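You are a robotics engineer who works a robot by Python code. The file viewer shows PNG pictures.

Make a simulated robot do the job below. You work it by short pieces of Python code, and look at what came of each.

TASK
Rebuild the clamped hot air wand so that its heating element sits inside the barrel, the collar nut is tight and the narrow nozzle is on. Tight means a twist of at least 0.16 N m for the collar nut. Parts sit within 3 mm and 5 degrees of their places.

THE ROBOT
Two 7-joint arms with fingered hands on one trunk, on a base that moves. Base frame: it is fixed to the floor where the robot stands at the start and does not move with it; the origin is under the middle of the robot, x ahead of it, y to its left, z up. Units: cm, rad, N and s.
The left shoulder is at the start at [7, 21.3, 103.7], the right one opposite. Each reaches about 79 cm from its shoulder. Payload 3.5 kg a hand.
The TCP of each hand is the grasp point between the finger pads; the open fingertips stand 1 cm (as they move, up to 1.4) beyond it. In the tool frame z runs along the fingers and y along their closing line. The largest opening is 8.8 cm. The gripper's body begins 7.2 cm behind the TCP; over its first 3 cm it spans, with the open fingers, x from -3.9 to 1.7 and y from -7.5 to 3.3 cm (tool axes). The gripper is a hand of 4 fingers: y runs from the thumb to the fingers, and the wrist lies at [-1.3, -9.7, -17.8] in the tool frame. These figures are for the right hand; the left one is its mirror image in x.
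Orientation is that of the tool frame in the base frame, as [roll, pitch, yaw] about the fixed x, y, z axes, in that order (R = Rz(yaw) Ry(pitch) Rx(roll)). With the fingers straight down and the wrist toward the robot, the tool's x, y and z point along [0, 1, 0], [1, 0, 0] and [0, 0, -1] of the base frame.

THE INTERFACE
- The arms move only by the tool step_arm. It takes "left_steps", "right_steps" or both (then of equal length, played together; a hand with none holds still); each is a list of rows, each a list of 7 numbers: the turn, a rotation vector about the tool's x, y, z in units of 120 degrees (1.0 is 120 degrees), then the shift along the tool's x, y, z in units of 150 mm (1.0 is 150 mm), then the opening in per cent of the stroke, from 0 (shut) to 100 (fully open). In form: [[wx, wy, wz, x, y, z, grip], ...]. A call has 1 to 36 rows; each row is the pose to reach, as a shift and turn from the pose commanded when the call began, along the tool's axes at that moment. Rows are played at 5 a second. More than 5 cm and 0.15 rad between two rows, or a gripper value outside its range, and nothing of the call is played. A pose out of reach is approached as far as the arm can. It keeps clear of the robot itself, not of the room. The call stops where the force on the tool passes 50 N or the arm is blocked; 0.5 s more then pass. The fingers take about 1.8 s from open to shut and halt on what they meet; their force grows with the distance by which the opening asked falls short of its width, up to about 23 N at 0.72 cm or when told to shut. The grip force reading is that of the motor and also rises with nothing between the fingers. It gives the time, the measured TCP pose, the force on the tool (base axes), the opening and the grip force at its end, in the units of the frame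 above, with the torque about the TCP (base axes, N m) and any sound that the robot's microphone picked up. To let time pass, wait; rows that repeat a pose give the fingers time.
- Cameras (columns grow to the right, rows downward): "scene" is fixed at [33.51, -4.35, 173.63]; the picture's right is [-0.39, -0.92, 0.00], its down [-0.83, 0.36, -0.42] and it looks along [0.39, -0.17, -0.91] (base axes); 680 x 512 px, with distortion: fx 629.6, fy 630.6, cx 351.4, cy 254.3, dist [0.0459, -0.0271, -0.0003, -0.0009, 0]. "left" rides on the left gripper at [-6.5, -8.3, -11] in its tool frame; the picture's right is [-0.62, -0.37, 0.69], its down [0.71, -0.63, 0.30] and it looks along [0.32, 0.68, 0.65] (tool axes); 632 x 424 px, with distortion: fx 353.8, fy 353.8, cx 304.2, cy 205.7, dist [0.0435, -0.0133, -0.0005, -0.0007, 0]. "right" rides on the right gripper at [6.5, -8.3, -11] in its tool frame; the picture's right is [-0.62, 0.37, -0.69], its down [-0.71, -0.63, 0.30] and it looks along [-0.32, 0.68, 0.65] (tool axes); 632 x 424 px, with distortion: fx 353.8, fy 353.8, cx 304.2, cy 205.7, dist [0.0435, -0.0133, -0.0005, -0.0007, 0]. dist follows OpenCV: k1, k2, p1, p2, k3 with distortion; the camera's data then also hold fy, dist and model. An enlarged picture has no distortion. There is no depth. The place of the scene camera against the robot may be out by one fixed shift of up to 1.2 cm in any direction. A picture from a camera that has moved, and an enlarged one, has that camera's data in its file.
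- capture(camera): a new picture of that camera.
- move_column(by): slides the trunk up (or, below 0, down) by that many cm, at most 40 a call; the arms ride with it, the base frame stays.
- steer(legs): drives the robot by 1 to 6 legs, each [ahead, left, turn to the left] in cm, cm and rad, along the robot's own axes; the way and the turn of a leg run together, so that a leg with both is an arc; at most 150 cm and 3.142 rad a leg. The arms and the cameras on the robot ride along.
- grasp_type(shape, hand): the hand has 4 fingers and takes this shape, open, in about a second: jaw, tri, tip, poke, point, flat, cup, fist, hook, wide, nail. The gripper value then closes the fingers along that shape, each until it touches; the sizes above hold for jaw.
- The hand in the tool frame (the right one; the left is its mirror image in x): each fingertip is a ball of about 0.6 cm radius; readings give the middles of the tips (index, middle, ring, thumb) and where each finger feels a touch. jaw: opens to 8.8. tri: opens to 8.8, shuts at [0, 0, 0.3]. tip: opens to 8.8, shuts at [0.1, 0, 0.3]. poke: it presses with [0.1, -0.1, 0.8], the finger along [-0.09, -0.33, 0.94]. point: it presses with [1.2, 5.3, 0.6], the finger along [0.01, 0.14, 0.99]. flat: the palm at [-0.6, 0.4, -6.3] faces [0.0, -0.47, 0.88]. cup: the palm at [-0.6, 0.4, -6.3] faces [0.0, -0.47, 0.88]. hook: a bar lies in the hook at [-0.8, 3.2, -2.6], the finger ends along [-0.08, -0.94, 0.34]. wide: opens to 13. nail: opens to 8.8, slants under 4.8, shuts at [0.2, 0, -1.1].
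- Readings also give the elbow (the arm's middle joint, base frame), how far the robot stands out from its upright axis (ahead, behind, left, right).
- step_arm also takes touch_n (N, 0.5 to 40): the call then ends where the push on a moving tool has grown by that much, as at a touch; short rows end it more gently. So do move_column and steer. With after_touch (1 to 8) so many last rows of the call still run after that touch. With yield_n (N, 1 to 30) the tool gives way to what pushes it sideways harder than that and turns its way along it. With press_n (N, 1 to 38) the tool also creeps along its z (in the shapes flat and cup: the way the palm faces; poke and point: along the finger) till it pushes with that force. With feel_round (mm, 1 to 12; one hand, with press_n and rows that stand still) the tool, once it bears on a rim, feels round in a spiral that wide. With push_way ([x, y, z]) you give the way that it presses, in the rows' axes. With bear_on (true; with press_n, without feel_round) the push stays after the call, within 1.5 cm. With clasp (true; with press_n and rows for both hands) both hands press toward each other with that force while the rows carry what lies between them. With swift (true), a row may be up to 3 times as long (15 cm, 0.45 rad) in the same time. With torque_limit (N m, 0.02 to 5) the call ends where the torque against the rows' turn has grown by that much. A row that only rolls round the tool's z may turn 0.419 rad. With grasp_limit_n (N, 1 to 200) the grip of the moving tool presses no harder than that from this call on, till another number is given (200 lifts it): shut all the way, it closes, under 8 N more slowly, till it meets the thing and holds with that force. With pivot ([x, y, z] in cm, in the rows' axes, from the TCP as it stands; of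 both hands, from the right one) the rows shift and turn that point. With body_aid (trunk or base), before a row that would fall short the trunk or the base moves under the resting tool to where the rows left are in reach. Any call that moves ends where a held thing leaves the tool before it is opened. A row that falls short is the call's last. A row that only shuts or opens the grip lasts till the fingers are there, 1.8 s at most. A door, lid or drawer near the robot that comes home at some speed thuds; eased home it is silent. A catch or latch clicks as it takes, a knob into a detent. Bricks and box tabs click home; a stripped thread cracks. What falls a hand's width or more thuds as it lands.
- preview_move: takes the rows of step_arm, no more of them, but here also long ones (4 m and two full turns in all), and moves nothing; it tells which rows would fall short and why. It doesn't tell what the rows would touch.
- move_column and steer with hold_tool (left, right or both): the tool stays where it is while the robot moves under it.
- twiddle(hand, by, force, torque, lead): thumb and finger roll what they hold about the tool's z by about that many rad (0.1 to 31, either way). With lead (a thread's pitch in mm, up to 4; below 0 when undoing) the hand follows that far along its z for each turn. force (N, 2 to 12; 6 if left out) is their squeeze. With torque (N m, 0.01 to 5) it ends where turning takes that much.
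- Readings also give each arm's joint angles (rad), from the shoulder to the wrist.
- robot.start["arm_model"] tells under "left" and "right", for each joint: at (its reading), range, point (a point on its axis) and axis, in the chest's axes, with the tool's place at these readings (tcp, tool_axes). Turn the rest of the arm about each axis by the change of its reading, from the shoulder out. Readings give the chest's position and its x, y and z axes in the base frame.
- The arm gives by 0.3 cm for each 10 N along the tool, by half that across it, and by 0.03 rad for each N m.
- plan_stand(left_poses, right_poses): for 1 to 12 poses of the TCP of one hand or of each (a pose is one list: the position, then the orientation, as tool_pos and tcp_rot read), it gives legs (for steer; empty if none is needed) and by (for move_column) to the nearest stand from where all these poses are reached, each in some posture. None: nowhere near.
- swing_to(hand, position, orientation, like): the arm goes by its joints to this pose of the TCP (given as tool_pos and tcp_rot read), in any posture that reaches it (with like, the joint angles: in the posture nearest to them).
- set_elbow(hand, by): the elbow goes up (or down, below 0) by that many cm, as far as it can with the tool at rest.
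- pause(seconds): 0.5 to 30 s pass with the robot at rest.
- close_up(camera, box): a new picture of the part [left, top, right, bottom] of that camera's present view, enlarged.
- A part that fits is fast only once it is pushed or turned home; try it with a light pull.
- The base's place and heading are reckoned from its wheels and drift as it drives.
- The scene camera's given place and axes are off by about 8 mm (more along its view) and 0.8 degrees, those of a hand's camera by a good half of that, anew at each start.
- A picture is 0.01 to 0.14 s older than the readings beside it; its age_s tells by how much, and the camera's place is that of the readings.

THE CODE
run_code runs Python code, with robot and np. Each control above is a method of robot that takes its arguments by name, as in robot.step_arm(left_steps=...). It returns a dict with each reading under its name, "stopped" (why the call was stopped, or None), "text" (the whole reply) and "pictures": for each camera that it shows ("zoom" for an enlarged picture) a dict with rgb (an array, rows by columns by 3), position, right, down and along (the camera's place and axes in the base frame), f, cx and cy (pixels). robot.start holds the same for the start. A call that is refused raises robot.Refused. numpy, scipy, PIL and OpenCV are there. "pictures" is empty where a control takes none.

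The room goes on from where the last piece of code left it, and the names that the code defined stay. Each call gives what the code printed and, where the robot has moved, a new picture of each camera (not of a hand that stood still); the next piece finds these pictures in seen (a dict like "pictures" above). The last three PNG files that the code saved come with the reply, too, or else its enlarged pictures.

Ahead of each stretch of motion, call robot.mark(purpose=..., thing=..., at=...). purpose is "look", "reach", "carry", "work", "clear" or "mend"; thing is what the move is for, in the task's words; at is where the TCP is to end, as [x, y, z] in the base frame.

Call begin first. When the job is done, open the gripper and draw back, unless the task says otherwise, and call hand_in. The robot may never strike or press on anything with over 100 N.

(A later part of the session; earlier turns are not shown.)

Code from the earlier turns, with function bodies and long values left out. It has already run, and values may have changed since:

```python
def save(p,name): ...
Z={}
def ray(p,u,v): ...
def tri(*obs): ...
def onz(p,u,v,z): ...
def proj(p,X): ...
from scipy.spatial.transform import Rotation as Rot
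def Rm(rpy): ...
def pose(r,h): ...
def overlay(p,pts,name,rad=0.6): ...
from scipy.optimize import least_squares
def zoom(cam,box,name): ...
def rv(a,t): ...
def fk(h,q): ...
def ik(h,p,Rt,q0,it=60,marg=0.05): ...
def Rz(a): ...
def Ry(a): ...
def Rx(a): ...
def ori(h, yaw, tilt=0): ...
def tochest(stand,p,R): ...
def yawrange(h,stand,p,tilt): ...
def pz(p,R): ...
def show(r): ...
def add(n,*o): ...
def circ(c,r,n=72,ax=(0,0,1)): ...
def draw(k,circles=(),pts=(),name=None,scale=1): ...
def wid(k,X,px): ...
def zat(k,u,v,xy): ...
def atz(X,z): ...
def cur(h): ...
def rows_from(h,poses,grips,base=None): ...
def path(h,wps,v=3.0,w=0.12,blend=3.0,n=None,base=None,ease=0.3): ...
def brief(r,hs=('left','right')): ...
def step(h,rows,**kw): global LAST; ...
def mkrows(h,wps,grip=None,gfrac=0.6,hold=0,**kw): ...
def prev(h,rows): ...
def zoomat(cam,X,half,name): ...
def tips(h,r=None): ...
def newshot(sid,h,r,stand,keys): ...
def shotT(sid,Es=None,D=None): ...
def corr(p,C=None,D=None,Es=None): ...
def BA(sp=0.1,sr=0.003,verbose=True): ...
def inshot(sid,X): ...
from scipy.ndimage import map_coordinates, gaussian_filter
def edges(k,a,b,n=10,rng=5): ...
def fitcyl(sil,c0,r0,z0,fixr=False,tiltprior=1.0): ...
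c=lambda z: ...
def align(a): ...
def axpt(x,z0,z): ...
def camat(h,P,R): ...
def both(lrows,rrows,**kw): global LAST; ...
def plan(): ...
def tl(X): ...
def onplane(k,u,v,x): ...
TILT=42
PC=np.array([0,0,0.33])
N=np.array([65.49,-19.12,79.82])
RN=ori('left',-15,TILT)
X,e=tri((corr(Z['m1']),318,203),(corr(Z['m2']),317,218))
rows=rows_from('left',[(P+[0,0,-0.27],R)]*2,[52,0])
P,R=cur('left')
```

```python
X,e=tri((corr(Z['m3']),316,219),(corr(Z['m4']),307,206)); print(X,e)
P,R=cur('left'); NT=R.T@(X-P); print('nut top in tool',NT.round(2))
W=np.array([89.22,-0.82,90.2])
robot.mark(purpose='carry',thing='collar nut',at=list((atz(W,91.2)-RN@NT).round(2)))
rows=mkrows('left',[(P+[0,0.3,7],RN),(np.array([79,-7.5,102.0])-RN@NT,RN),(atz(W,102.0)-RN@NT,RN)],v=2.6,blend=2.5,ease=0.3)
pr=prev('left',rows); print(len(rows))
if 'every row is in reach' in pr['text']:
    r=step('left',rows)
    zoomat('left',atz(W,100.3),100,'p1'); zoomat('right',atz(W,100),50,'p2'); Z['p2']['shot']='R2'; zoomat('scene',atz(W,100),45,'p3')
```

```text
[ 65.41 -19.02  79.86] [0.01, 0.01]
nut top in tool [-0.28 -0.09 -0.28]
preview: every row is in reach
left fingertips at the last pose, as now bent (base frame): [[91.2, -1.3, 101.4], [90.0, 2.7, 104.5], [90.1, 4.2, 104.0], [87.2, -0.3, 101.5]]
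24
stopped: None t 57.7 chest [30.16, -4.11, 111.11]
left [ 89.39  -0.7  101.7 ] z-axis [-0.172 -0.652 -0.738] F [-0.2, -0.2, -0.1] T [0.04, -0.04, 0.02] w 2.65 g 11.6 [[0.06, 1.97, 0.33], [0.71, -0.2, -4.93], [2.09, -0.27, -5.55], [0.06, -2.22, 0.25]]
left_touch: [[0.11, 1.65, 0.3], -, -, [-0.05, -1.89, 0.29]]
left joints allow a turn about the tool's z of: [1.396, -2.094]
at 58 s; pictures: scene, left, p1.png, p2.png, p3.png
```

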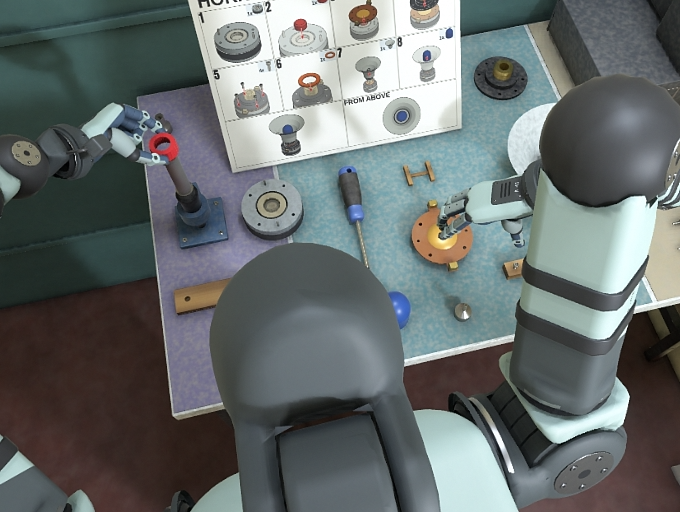

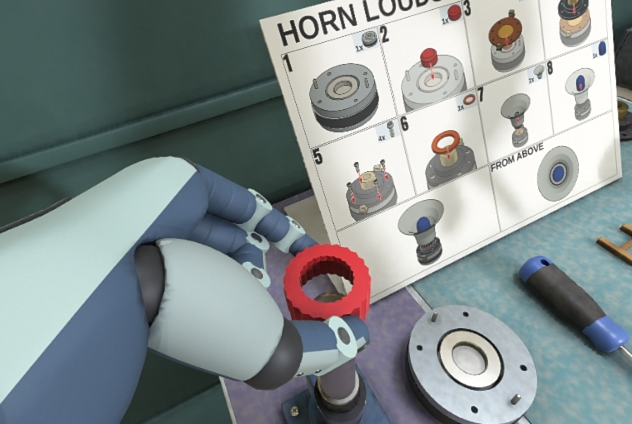

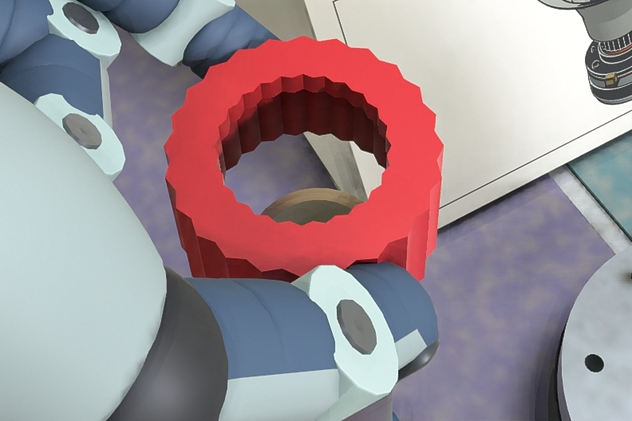

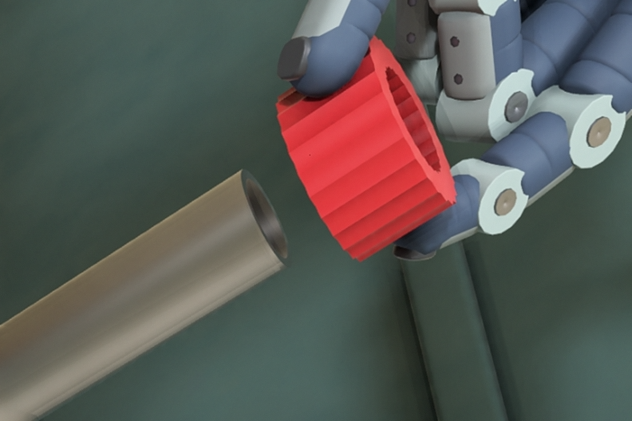

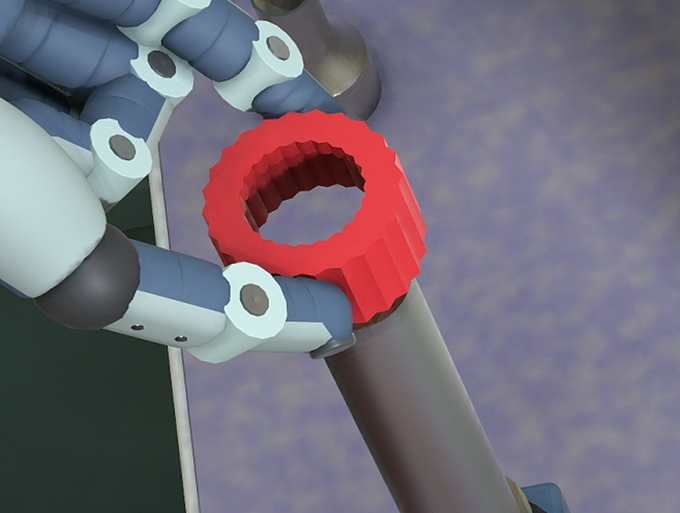

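```python
def fitrings(obs,x0,free=None,prior=None):
    # obs: (pic, [(u,v)], dz along axis, radius); x=[cx,cy,cz,ax,ay]
    def res(x):
        a=np.array([x[3],x[4],1.]); a/=np.linalg.norm(a); o=[]
        for k,pts,dz,rad in obs:
            p=corr(Z[k]); C=circ(x[:3]+a*dz,rad,360,a); d=C-p['position']
            uv=np.c_[p['cx']+p['f']*(d@p['right'])/(d@p['along']),p['cy']+p['f']*(d@p['down'])/(d@p['along'])]
            sc=(x[:3]-p['position'])@p['along']/p['f']
            for q in pts: o.append(np.min(np.linalg.norm(uv-q,axis=1))*sc/0.03)
        return np.array(o)
    s=least_squares(res,x0,loss='soft_l1',diff_step=None,x_scale=[1,1,1,.3,.3])
    print('ring',s.x[:3].round(3),'tilt',np.degrees(s.x[3:]).round(1),'rms',(np.sqrt(np.mean(s.fun**2))*.03).round(3)); return s.x
nt=tri((corr(Z['p1']),304,150),(corr(Z['p2']),414,119),(corr(Z['p3']),303.5,194)); print('nut top',nt)
obs=[('p1',[(305,36),(337,39),(368,49),(398,66),(419,88),(436,115),(443,145),(165,148),(173,117),(188,91),(212,67),(240,49),(273,39),(168,180),(178,208),(198,236),(221,256),(251,270),(283,278),(438,177),(428,207),(410,233),(384,253)],0,1.8),
     ('p3',[(290,112),(314,110),(339,113),(361,121),(381,135),(392,154),(203,212),(204,190),(210,168),(223,148),(241,132),(264,119),(208,233),(220,253),(395,197),(386,220),(369,241),(346,259),(320,273)],0,1.8),
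     ('p2',[(375,37),(455,201),(383,88),(398,125),(421,165),(445,196),(408,80),(432,125)],0,1.8),
     ('p2',[(277,104),(280,127),(291,157),(305,190),(322,220),(340,246),(359,262)],-1.6,1.8),
     ('p3',[(427,228),(426,252),(420,273),(407,294),(389,311),(363,323)],-1.6,1.8)]
xn=fitrings(obs,np.r_[nt[0],0,0])
silB=[('p2',edges('p2',(10,318),(235,173))),('p2',edges('p2',(45,413),(275,270))),('p3',edges('p3',(332,368),(396,500))),('p3',edges('p3',(418,290),(500,468)))]
xb=fitcyl(silB,W,1.065,98.9,tiltprior=0.005)
print(zat('p2',264,217,xb[:2]))
an=[xn[3],xn[4],1]
for k in ('p1','p2','p3'): draw(k,[(xn[:3],1.8,an),(xn[:3]-1.6*np.array(an),1.8,an),([xb[0],xb[1],98.9],1.065)])
```

```text
nut top (array([ 89.3 ,  -0.7 , 101.93]), [0.04, 0.07, 0.1])
ring [ 89.369  -0.722 101.869] tilt [-2.5  1.1] rms 0.098
cyl at z 98.9 [89.163 -0.875] tilt deg [-0.22 -0.28] r 1.055 rms 0.018
[89.15 -0.87 98.94]
at 58 s; pictures: o_p1.png, o_p2.png, o_p3.png
```

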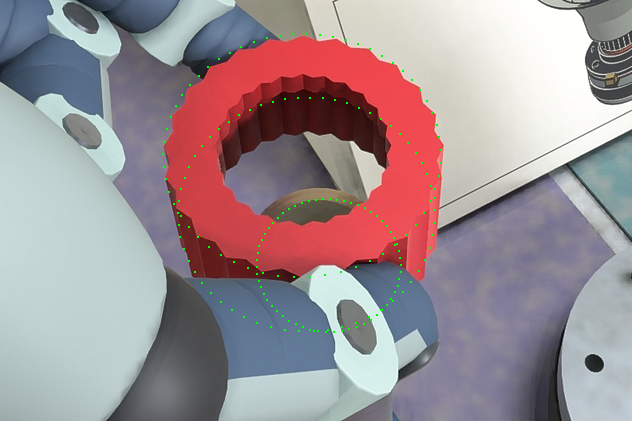

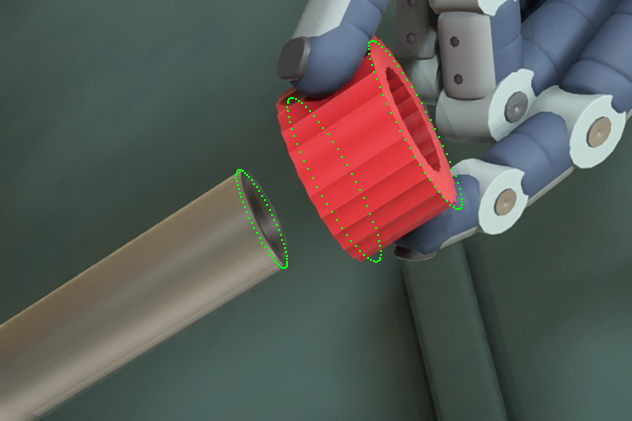

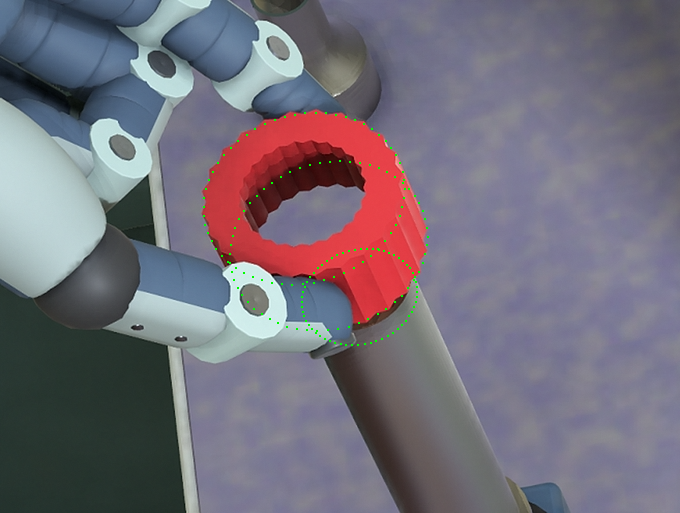

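```python
def fitrings2(obs,x0):
    def res(x):
        a=np.array([x[3],x[4],1.]); a/=np.linalg.norm(a); o=[]
        for k,pts,dz,rad in obs:
            p=corr(Z[k]); C=circ(x[:3]+a*(dz and -x[5]),x[6],720,a); d=C-p['position']
            uv=np.c_[p['cx']+p['f']*(d@p['right'])/(d@p['along']),p['cy']+p['f']*(d@p['down'])/(d@p['along'])]
            if k=='p1': uv=uv+x[7:9]
            sc=(x[:3]-p['position'])@p['along']/p['f']
            for q in pts: o.append(np.min(np.linalg.norm(uv-q,axis=1))*sc/0.03)
        return np.r_[o,x[7:9]/15]
    s=least_squares(res,x0,loss='soft_l1',x_scale=[1,1,1,.3,.3,1,1,50,50])
    print('ring',s.x[:3].round(3),'tilt',np.degrees(s.x[3:5]).round(1),'h,r',s.x[5:].round(2),'rms',(np.sqrt(np.mean(s.fun**2))*.03).round(3)); return s.x
obs[2]=('p2',[(375,37),(455,201),(381,80),(395,120),(418,162),(445,196),(408,77),(435,130)],0,1.8)
xn=fitrings2(obs,np.r_[nt[0],0,0,1.8,1.8,0,0])
print(tri((corr(Z['p2']),414,119),(corr(Z['p3']),303.5,194)))
an=np.array([xn[3],xn[4],1])
for k in ('p2','p3'): draw(k,[(xn[:3],xn[6],an),(xn[:3]-xn[5]*an,xn[6],an),([xb[0],xb[1],98.94],1.065)])
```

```text
ring [ 89.465  -0.675 101.899] tilt [-1.8  1.5] h,r [1.86 1.8  9.06 4.86] rms 0.035
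(array([ 89.33,  -0.69, 101.92]), [0.08, 0.08])
at 58 s; pictures: o_p2.png, o_p3.png
```

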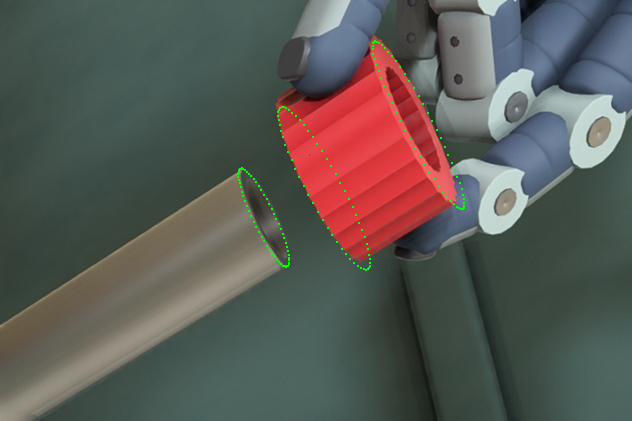

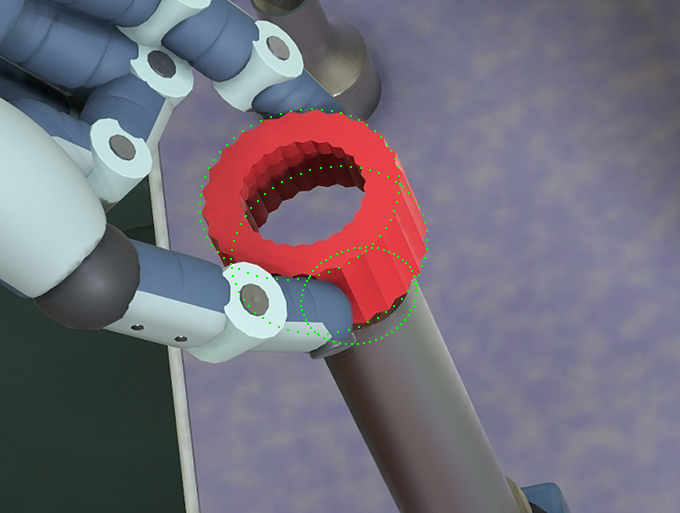

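```python
def hx(*obs):
    A=[];b=[]
    for k,u,v in obs:
        o,d=ray(corr(Z[k]),u,v); n=np.array([-d[1],d[0]]); n/=np.linalg.norm(n); A.append(n); b.append(n@o[:2])
    return np.linalg.lstsq(np.array(A),np.array(b),rcond=None)[0]
nh=hx(('p2',414,119),('p3',303.5,194)); print('nut xy',nh,'barrel',xb[:2], 'bottom',hx(('p2',318,183),('p3',330,243)))
off=xb[:2]-nh; print(off)
P,R=cur('left'); top=np.r_[nh,101.9]
Ra=align([-0.015,0.018,1]); top2=top+np.r_[off,-2.2]
rows=mkrows('left',[(top+np.r_[off,-0.7]+Ra@(P-top),Ra@R),(top2+Ra@(P-top),Ra@R)],n=6,blend=0.3,ease=0.2)
r=step('left',rows,touch_n=2.5)
zoomat('left',atz(W,99.3),80,'q1'); zoomat('right',atz(W,99),50,'q2'); Z['q2']['shot']='R2'; zoomat('scene',atz(W,99),40,'q3')
```

```text
nut xy [89.1601056  -0.75556936] barrel [89.16277545 -0.87458713] bottom [89.20911513 -0.80351968]
[ 0.00266985 -0.11901777]
stopped: None t 59.4 chest [30.16, -4.1, 111.11]
left [89.41 -0.77 99.43] z-axis [-0.184 -0.638 -0.748] F [-0.1, 0.9, 0.3] T [0.0, -0.02, 0.03] w 2.74 g 11.7 [[0.06, 1.97, 0.33], [0.71, -0.2, -4.93], [2.09, -0.27, -5.55], [-0.09, -2.33, 0.16]]
left_touch: [[0.06, 1.59, 0.26], -, -, [-0.06, -1.84, 0.27]]
left joints allow a turn about the tool's z of: [1.396, -2.094]
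at 59 s; pictures: scene, left, q1.png, q2.png, q3.png
```

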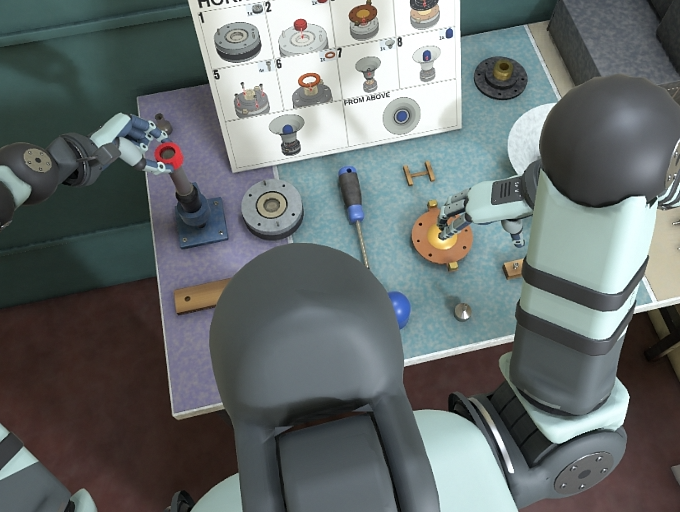

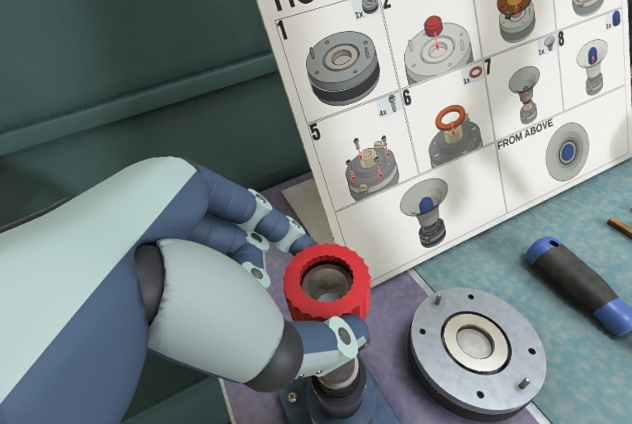

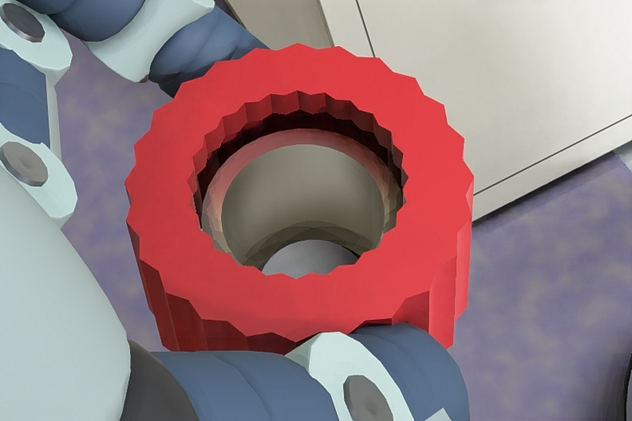

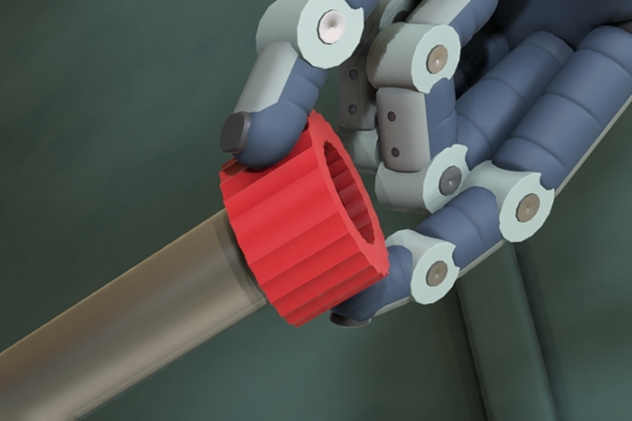

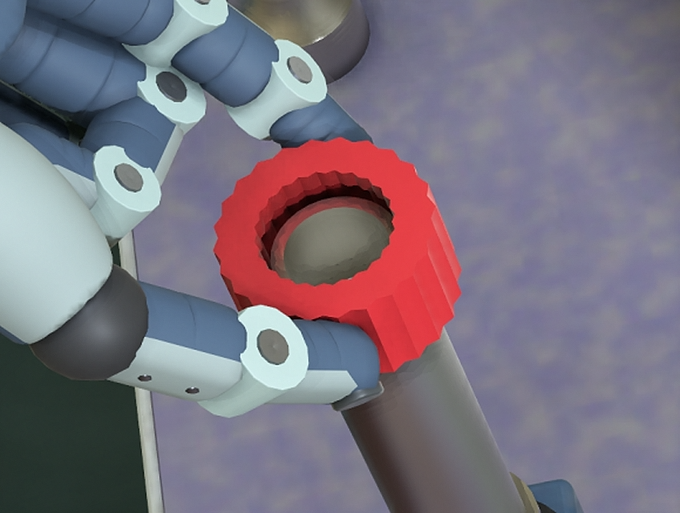

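```python
print(hx(('q2',349,191),('q3',324.5,229)), zat('q2',349,191,xb[:2]))
P,R=cur('left'); PQ=P.copy()
dz=[0.2,0.45,0.75,1.1]+list(np.arange(1.6,7.2,0.5))+list(np.arange(7.4,9.2,0.25))
ps=[(P+[0,0,-d],R) for d in dz]
r=step('left',rows_from('left',ps,[0]*len(ps)),touch_n=3)
print('went',(cur('left')[0]-PQ).round(2))
zoomat('left',atz(W,92),100,'r1'); zoomat('right',atz(W,93),55,'r2'); Z['r2']['shot']='R2'; zoomat('scene',atz(W,93),50,'r3')
```

```text
[89.20562127 -0.83485171] [89.16 -0.88 99.65]
stopped: stopped in row 23 (left hand): the force on the tool changed by as much as was asked; the commanded pose now lies on the row's line, as far along as the tool got t 64.4 chest [30.13, -4.11, 111.11]
left [89.52 -0.72 91.06] z-axis [-0.183 -0.638 -0.748] F [-0.9, -0.5, 0.6] T [-0.01, -0.06, 0.05] w 2.74 g 12.7 [[0.01, 1.82, 0.37], [0.71, -0.2, -4.93], [2.09, -0.27, -5.55], [-0.09, -2.37, 0.29]]
left_touch: [[-0.1, 1.46, 0.25], -, -, [-0.08, -2.06, 0.28]]
left joints allow a turn about the tool's z of: [1.222, -2.094]
stopped in row 23 (left hand): the force on the tool changed by as much as was asked; the commanded pose now lies on the row's line, as far along as the tool got
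went [ 0.11  0.05 -8.37]
at 64 s; pictures: scene, left, r1.png, r2.png, r3.png
```

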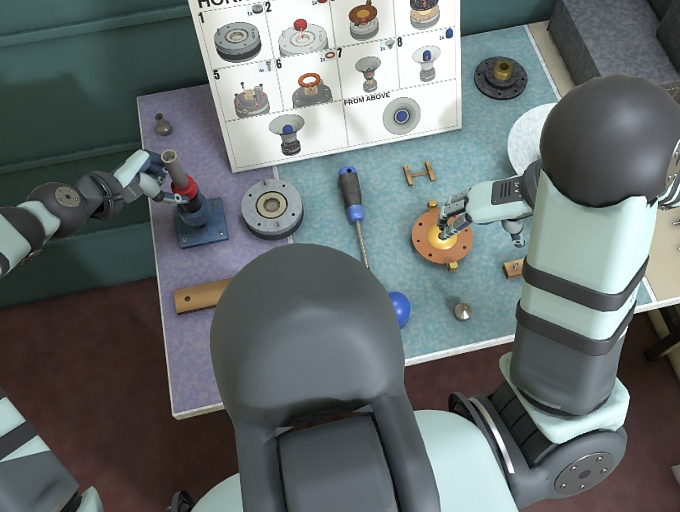

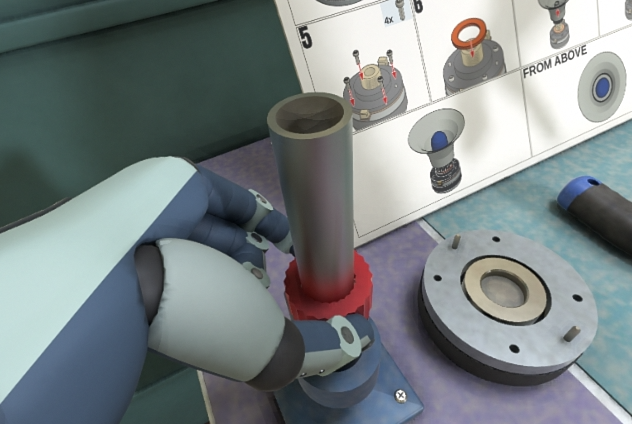

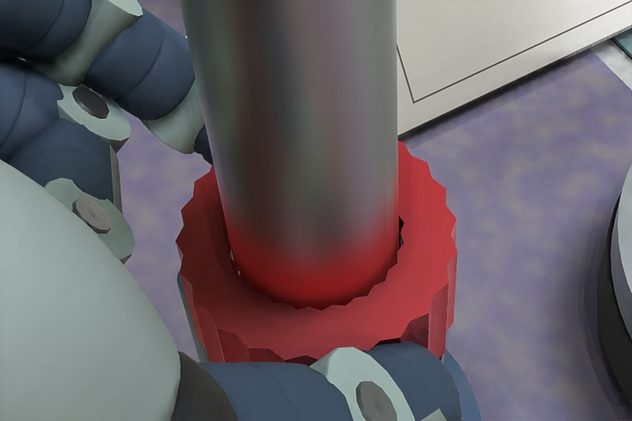

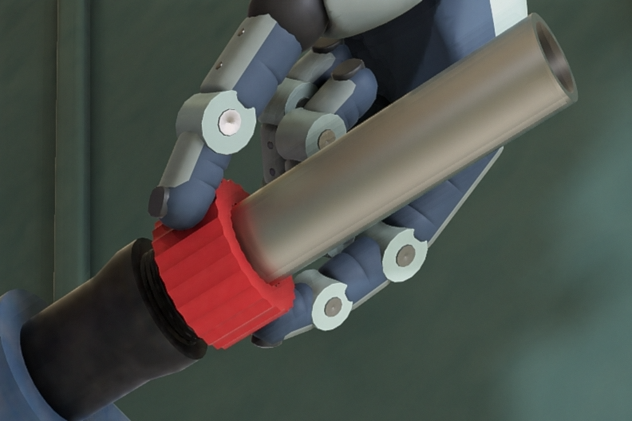

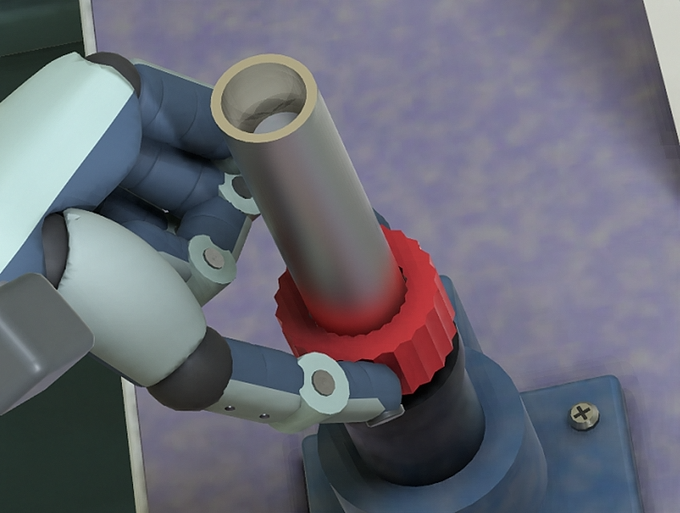

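```python
AX=np.array([89.22,-0.85])
def yawof(R): 
    y=R[:,1]; return np.degrees(np.arctan2(y[1],y[0]))
def turnposes(P,R,deg,w=0.135,dz=0,ease=0.15,c=None,n=None):
    c=np.r_[AX if c is None else c,P[2]]; a=np.radians(deg)
    n=n or max(2,int(np.ceil(abs(a)/w/(1-ease))))
    t=np.linspace(0,1,1001); vel=np.minimum(1,np.minimum(t,1-t)/ease); cs=np.cumsum(vel); cs=(cs-cs[0])/(cs[-1]-cs[0])
    out=[]
    for i in range(1,n+1):
        f=np.interp(i/n,t,cs); Q=Rz(a*f); out.append((c+Q@(P-c)+[0,0,dz*f],Q@R))
    return out
P,R=cur('left'); print(yawof(R),(P+R@[0,-0.25,0.3]).round(2))
for lo,hi in ((-60,80),(-65,85),(-70,90)):
    ps=turnposes(P,R,lo-yawof(R),n=5); ps+=turnposes(*ps[-1],hi-lo,n=15); ps+=turnposes(*ps[-1],lo-hi,n=15)
    print(lo,hi,robot.preview_move(left_steps=rows_from('left',ps,[0]*len(ps)))['text'].split('left fingertips')[0][:400])
```

```text
-15.153385802391938 [89.22 -0.85 90.84]
-60 80 every row is in reach

-65 85 every row is in reach

-70 90 left hand would fall short: row 5, 35 (row 5: the arm is stretched; short by 0.1 cm and 0.07 rad; no clear posture reaches the last pose from here; it does with the base 10.0 cm ahead and 0.0 to the left; it does with the tool turned by [0.175, -0.489, 0.0] rad about the base axes; with body_aid the robot looks for a place from which the rows are in reach)
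at 64 s; pictures: scene
```

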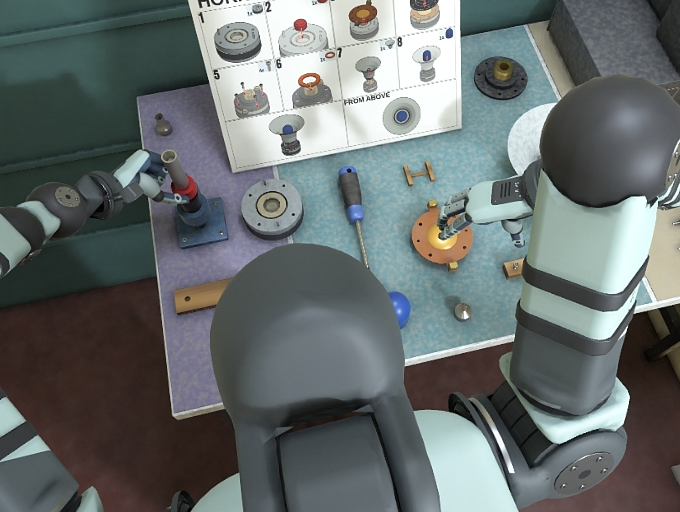

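```python
robot.mark(purpose='work',thing='collar nut',at=[89.3,-0.8,90.6])
P,R=cur('left')
ps=turnposes(P,R,-55-yawof(R),w=0.1)
r=step('left',rows_from('left',ps,[0]*len(ps)),press_n=3,push_way=list(map(float,R.T@[0,0,-1])),torque_limit=0.15)
P,R=cur('left'); print(yawof(R),(P+R@[0,-0.25,0.3]).round(2))
zoomat('left',atz(W,91),100,'s1'); zoomat('right',atz(W,90.5),35,'s2'); Z['s2']['shot']='R2'; zoomat('scene',atz(W,93),50,'s3')
```

```text
stopped: None t 66.7 chest [30.12, -4.1, 111.11]
left [89.4  -1.01 90.99] z-axis [-0.549 -0.374 -0.748] F [-2.0, 0.7, 2.6] T [0.01, -0.02, 0.04] w 2.8 g 12.2 [[0.01, 1.82, 0.37], [0.71, -0.2, -4.93], [2.09, -0.27, -5.55], [-0.1, -2.36, 0.21]]
left_touch: [[-0.03, 1.47, 0.25], -, -, [-0.03, -2.02, 0.31]]
left joints allow a turn about the tool's z of: [0.175, -1.92]
-55.012456936607805 [89.09 -0.92 90.77]
at 67 s; pictures: scene, left, s1.png, s2.png, s3.png
```

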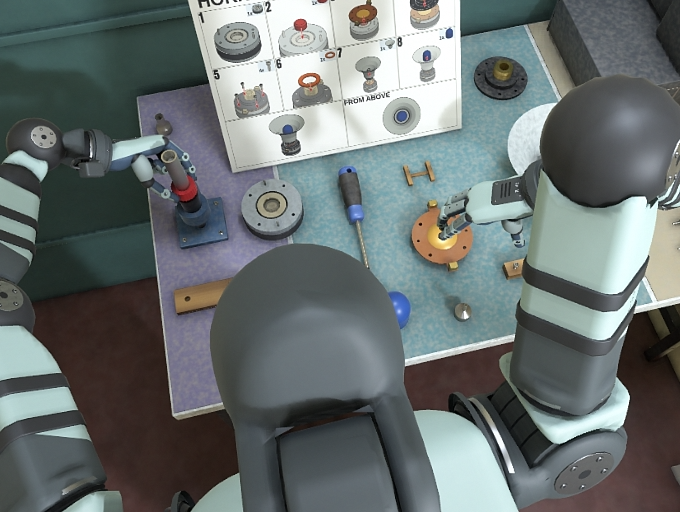

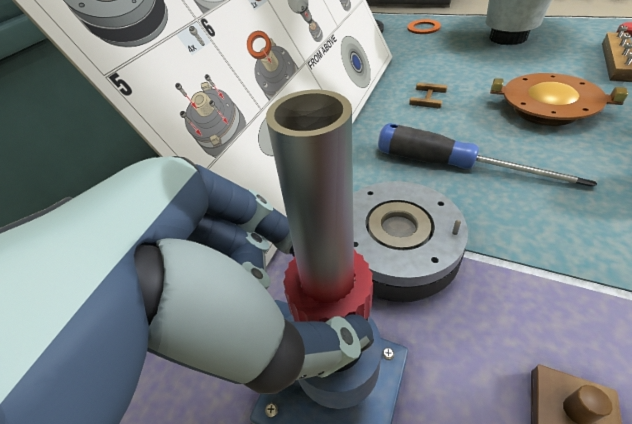

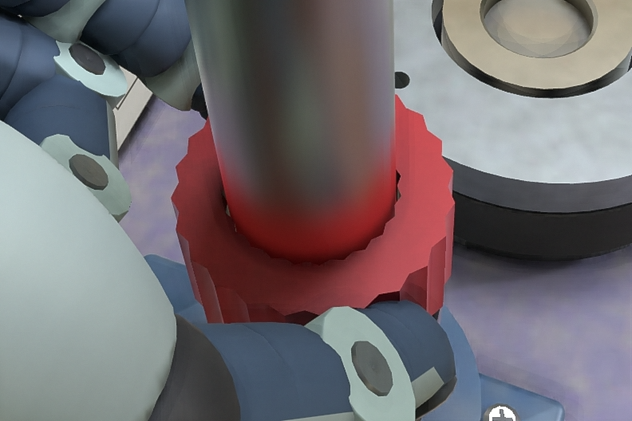

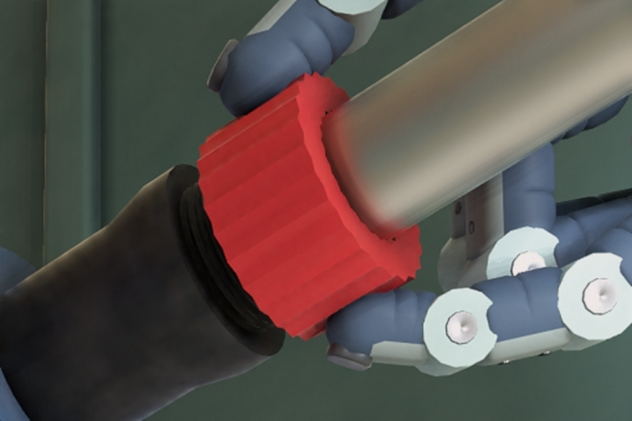

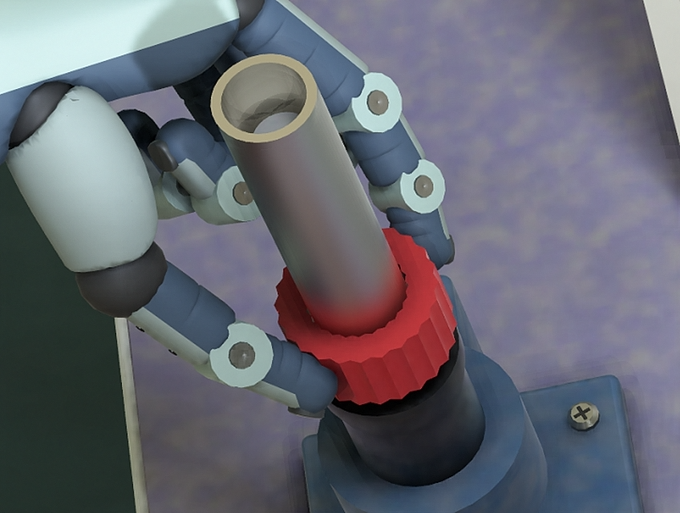

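```python
def nutz(k):
    p=corr(Z[k]); img=p['rgb'].astype(float); c=np.array([89.17,-0.87]); d=p['position'][:2]-c; a0=np.arctan2(d[1],d[0]); out=[]
    for da in (-.4,-.2,0,.2,.4):
        q=c+1.75*np.array([np.cos(a0+da),np.sin(a0+da)]); zs=np.arange(88,90.3,0.01)
        uv=np.array([proj(p,[*q,z]) for z in zs]); v=np.array([map_coordinates(img[:,:,ch],[uv[:,1],uv[:,0]],order=1) for ch in range(3)])
        red=(v[0]-v[1]>35); out.append(zs[np.argmax(red)] if red.any() else np.nan)
    return np.round(out,2)
print('nut bottom z: before',nutz('r2'),'now',nutz('s2'))
PCN=np.array([0,-0.2,0.3])
def regrip(zp,yaw_to=80,op=57,close=True):
    P,R=cur('left'); y0=yawof(R)
    n=int(np.ceil(np.radians(abs(yaw_to-y0))/0.14/0.88)); t=np.linspace(0,1,1001); vel=np.minimum(1,np.minimum(t,1-t)/0.12); cs=np.cumsum(vel); cs=(cs-cs[0])/(cs[-1]-cs[0])
    c0=P+R@PCN; c1=np.r_[AX,zp]; ps=[(P,R)]; gs=[op]
    dR=Rot.from_matrix(ori('left',y0,TILT)@R.T).as_rotvec()
    for i in range(1,n+1):
        f=np.interp(i/n,t,cs); g=min(1,3*f); Q=Rz(np.radians(yaw_to-y0)*f)@Rot.from_rotvec(dR*g).as_matrix()@R
        ps.append((c0+(c1-c0)*g-Q@PCN,Q)); gs.append(op)
    if close: ps.append(ps[-1]); gs.append(0)
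    return rows_from('left',ps,gs)
AX=np.array([89.2,-0.86])
rows=regrip(90.6,close=False); print(len(rows))
r=step('left',rows)
P,R=cur('left'); print(yawof(R),(P+R@PCN).round(2))
zoomat('left',atz(W,91),100,'s1'); zoomat('right',atz(W,90.5),35,'s2'); Z['s2']['shot']='R2'; print(nutz('s2'))
```

```text
nut bottom z: before [89.6  89.62 89.63 89.62 89.62] now [89.62 89.61 89.6  89.62 89.64]
21
stopped: None t 72.4 chest [29.97, -4.24, 111.07]
left [89.07 -0.69 90.68] z-axis [ 0.655 -0.115 -0.747] F [0.7, -0.1, -0.2] T [-0.01, 0.06, 0.0] w 5.14 g 0.0 [[-0.02, 3.06, 0.41], [0.72, -0.19, -3.96], [2.04, -0.61, -4.71], [0.0, -3.17, 0.31]]
left joints allow a turn about the tool's z of: [0.349, -2.269]
80.08860079359727 [89.23 -0.92 90.46]
[89.66 89.66 89.65 89.66 89.68]
at 72 s; pictures: scene, left, s1.png, s2.png
```

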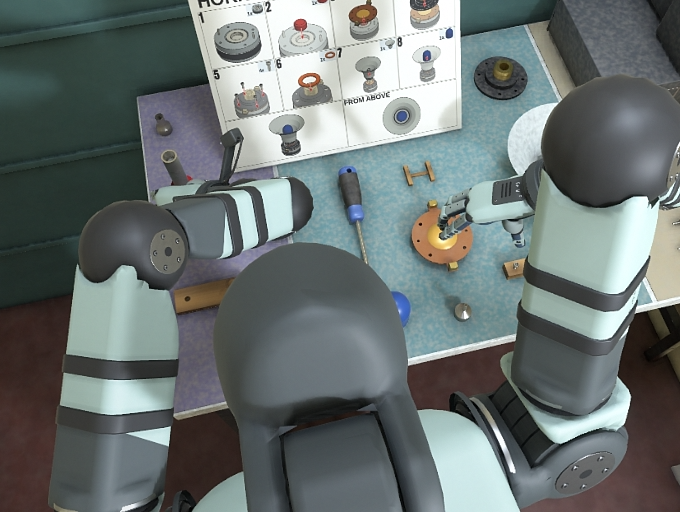

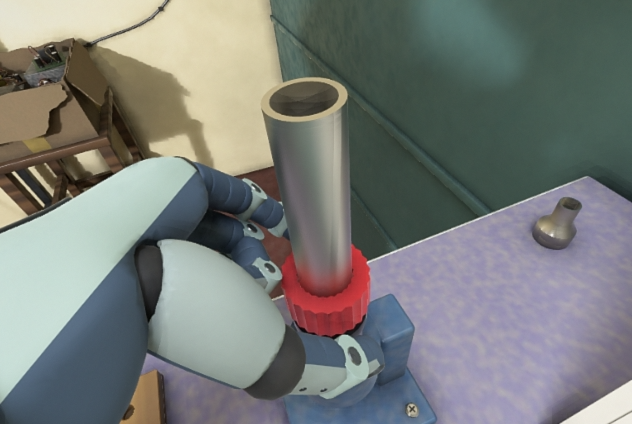

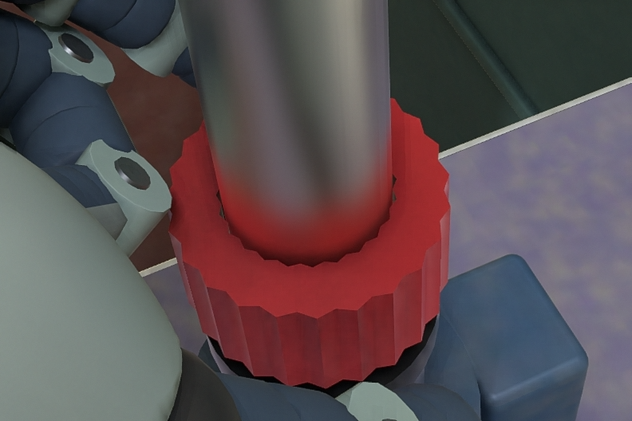

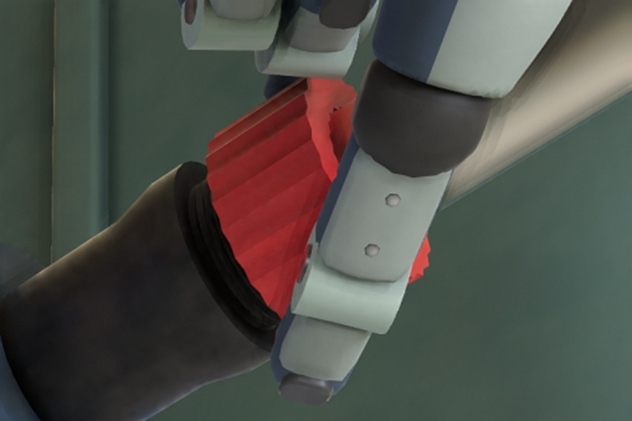

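```python
def stroke(lim=0.15,to=-55,w=0.125,press=3,look=True):
    P,R=cur('left')
    ps=turnposes(P,R,to-yawof(R),w=w,ease=0.12)
    kw=dict(press_n=press,push_way=list(map(float,R.T@[0,0,-1]))) if press else {}
    r=step('left',rows_from('left',ps,[0]*len(ps)),torque_limit=lim,**kw)
    P,R=cur('left'); print('yaw',round(yawof(R),1),'pinch',(P+R@PCN).round(2))
    if look:
        zoomat('right',atz(W,90.5),35,'s2'); Z['s2']['shot']='R2'; print('nut bottom',nutz('s2'))
    return r
r=step('left',[[0,0,0,0,0,0,0]],grasp_limit_n=12)
r=stroke()
zoomat('scene',atz(W,93),50,'s3')
```

```text
stopped: None t 74.1 chest [30.01, -4.24, 111.07]
left [89.22 -0.67 90.7 ] z-axis [ 0.656 -0.11  -0.746] F [1.1, 0.9, -0.6] T [0.04, -0.01, 0.05] w 2.8 g 11.8 [[0.09, 1.95, 0.24], [0.71, -0.32, -4.44], [2.13, -0.55, -4.99], [0.04, -2.24, 0.25]]
left_mean force: [0.42, 0.52, 0.01]
left_touch: [[0.01, 1.57, 0.42], -, -, [-0.02, -1.88, 0.19]]
right_mean force: [-0.25, 0.13, -0.09]
left joints allow a turn about the tool's z of: [0.349, -2.269]
stopped: None t 78.9 chest [30.02, -4.14, 111.01]
left [89.31 -0.93 90.6 ] z-axis [-0.542 -0.383 -0.748] F [0.3, -0.2, 1.8] T [0.01, -0.02, 0.05] w 2.7 g 12.0 [[0.07, 1.89, 0.43], [0.77, -0.23, -4.98], [2.19, -0.36, -5.48], [0.05, -2.32, 0.14]]
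left_touch: [[0.0, 1.54, 0.4], -, -, [0.1, -1.87, 0.14]]
left joints allow a turn about the tool's z of: [0.175, -1.92]
yaw -55.3 pinch [89.03 -0.88 90.37]
nut bottom [89.57 89.6  89.6  89.59 89.6 ]
at 79 s; pictures: scene, left, s2.png, s3.png
```

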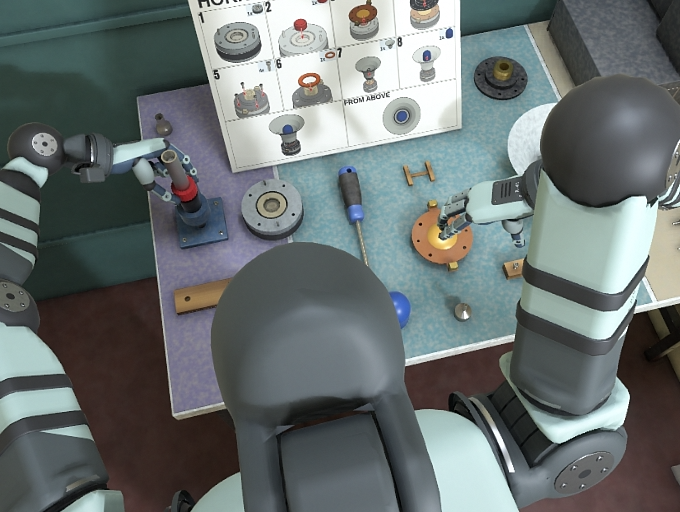

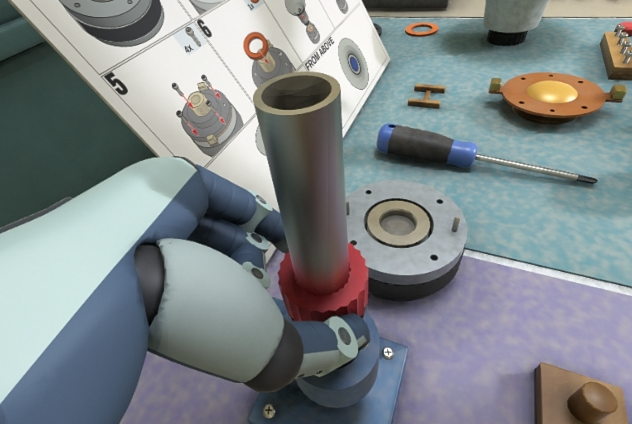

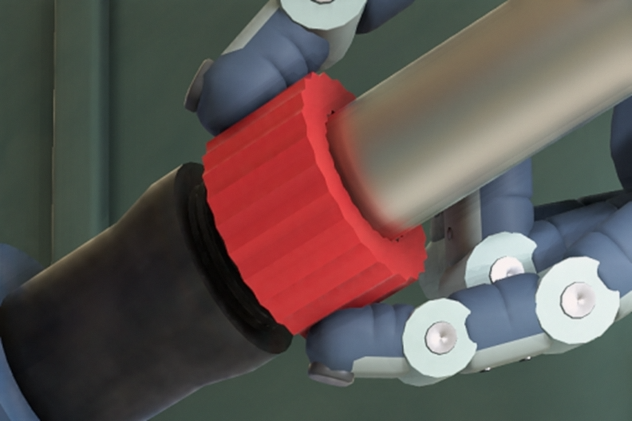

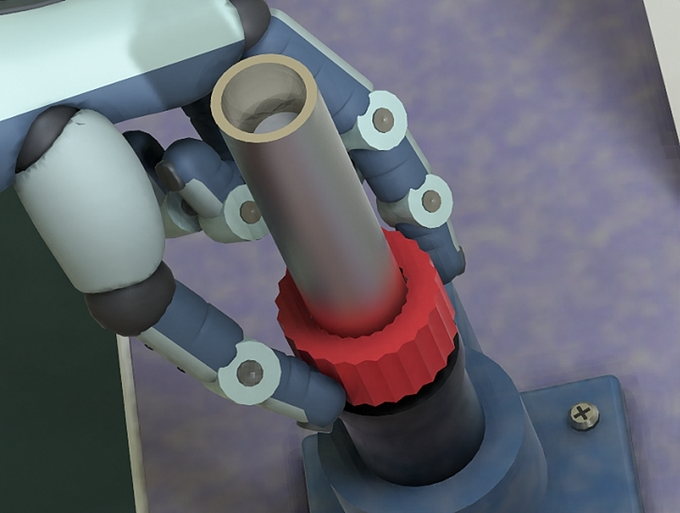

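```python
print('scene nut bottom',nutz('r3'),nutz('s3'))
def stroke(lim=0.15,to=-55,w=0.125,dz=-0.07):
    P,R=cur('left')
    ps=turnposes(P,R,to-yawof(R),w=w,ease=0.12,dz=dz,c=(P+R@PCN)[:2]*0.5+AX*0.5)
    r=step('left',rows_from('left',ps,[0]*len(ps)),torque_limit=lim)
    P,R=cur('left'); print('yaw',round(yawof(R),1),'pinch',(P+R@PCN).round(2))
    zoomat('scene',atz(W,93),50,'s3'); print('nut bottom',nutz('s3'))
    return r
ZP=90.62
for i in range(2):
    r=step('left',regrip(ZP))
    P,R=cur('left'); print('  regrip pinch',(P+R@PCN).round(2))
    if r['stopped'] or not 2.4<r['left_gripper_width']<3.3: break
    r=stroke(); ZP-=0.07
    if r['stopped']: break
zoomat('right',atz(W,90.5),35,'s2')
```

```text
scene nut bottom [  nan   nan 89.84 89.89 89.85] [89.68 89.71 89.79 89.79 89.72]
stopped: None t 86.4 chest [30.07, -4.19, 111.21]
left [88.91 -0.8  90.67] z-axis [ 0.657 -0.114 -0.745] F [0.7, 0.9, -0.3] T [-0.02, -0.01, -0.06] w 2.95 g 11.7 [[0.05, 2.05, 0.32], [0.65, -0.29, -4.5], [2.13, -0.67, -5.13], [-0.01, -2.12, 0.22]]
left_touch: [[-0.04, 1.82, 0.34], -, -, [-0.01, -1.68, 0.34]]
left joints allow a turn about the tool's z of: [0.175, -2.269]
  regrip pinch [89.07 -1.03 90.45]
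stopped: None t 92.1 chest [30.14, -4.34, 111.09]
left [89.46 -0.9  90.56] z-axis [-0.545 -0.377 -0.749] F [-0.3, -2.2, 0.4] T [-0.01, 0.0, 0.06] w 2.87 g 12.0 [[0.03, 2.01, 0.29], [0.73, -0.16, -5.0], [2.09, -0.32, -5.52], [0.0, -2.22, 0.32]]
left_touch: [[0.02, 1.71, 0.27], -, -, [0.0, -1.79, 0.35]]
left joints allow a turn about the tool's z of: [0.175, -1.92]
yaw -55.0 pinch [89.18 -0.85 90.34]
nut bottom [89.69 89.72 89.66 89.67 89.74]
stopped: None t 99.4 chest [30.05, -4.23, 110.85]
left [88.85 -0.59 90.81] z-axis [ 0.656 -0.12  -0.745] F [-0.1, 0.7, 0.2] T [0.0, 0.02, 0.0] w 2.99 g 7.6 [[0.01, 1.94, 0.3], [0.7, -0.27, -4.36], [2.22, -0.59, -4.9], [0.01, -2.41, 0.18]]
left_touch: [[0.07, 1.59, 0.38], -, -, [-0.12, -1.98, 0.3]]
left joints allow a turn about the tool's z of: [0.175, -2.269]
  regrip pinch [89.01 -0.82 90.59]
stopped: None t 104.5 chest [30.16, -4.27, 110.95]
left [89.78 -0.75 90.83] z-axis [-0.547 -0.386 -0.743] F [2.1, -0.7, -2.9] T [-0.02, -0.05, 0.05] w 2.88 g 11.8 [[-0.05, 1.85, 0.33], [0.72, -0.28, -4.98], [2.11, -0.37, -5.48], [-0.01, -2.3, 0.2]]
left_touch: [[0.01, 1.54, 0.39], -, -, [-0.13, -2.02, 0.26]]
left joints allow a turn about the tool's z of: [0.175, -1.92]
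yaw -54.8 pinch [89.5  -0.7  90.61]
nut bottom [89.64 89.58 89.61 89.69 89.71]
at 104 s; pictures: scene, left, s3.png, s2.png
```

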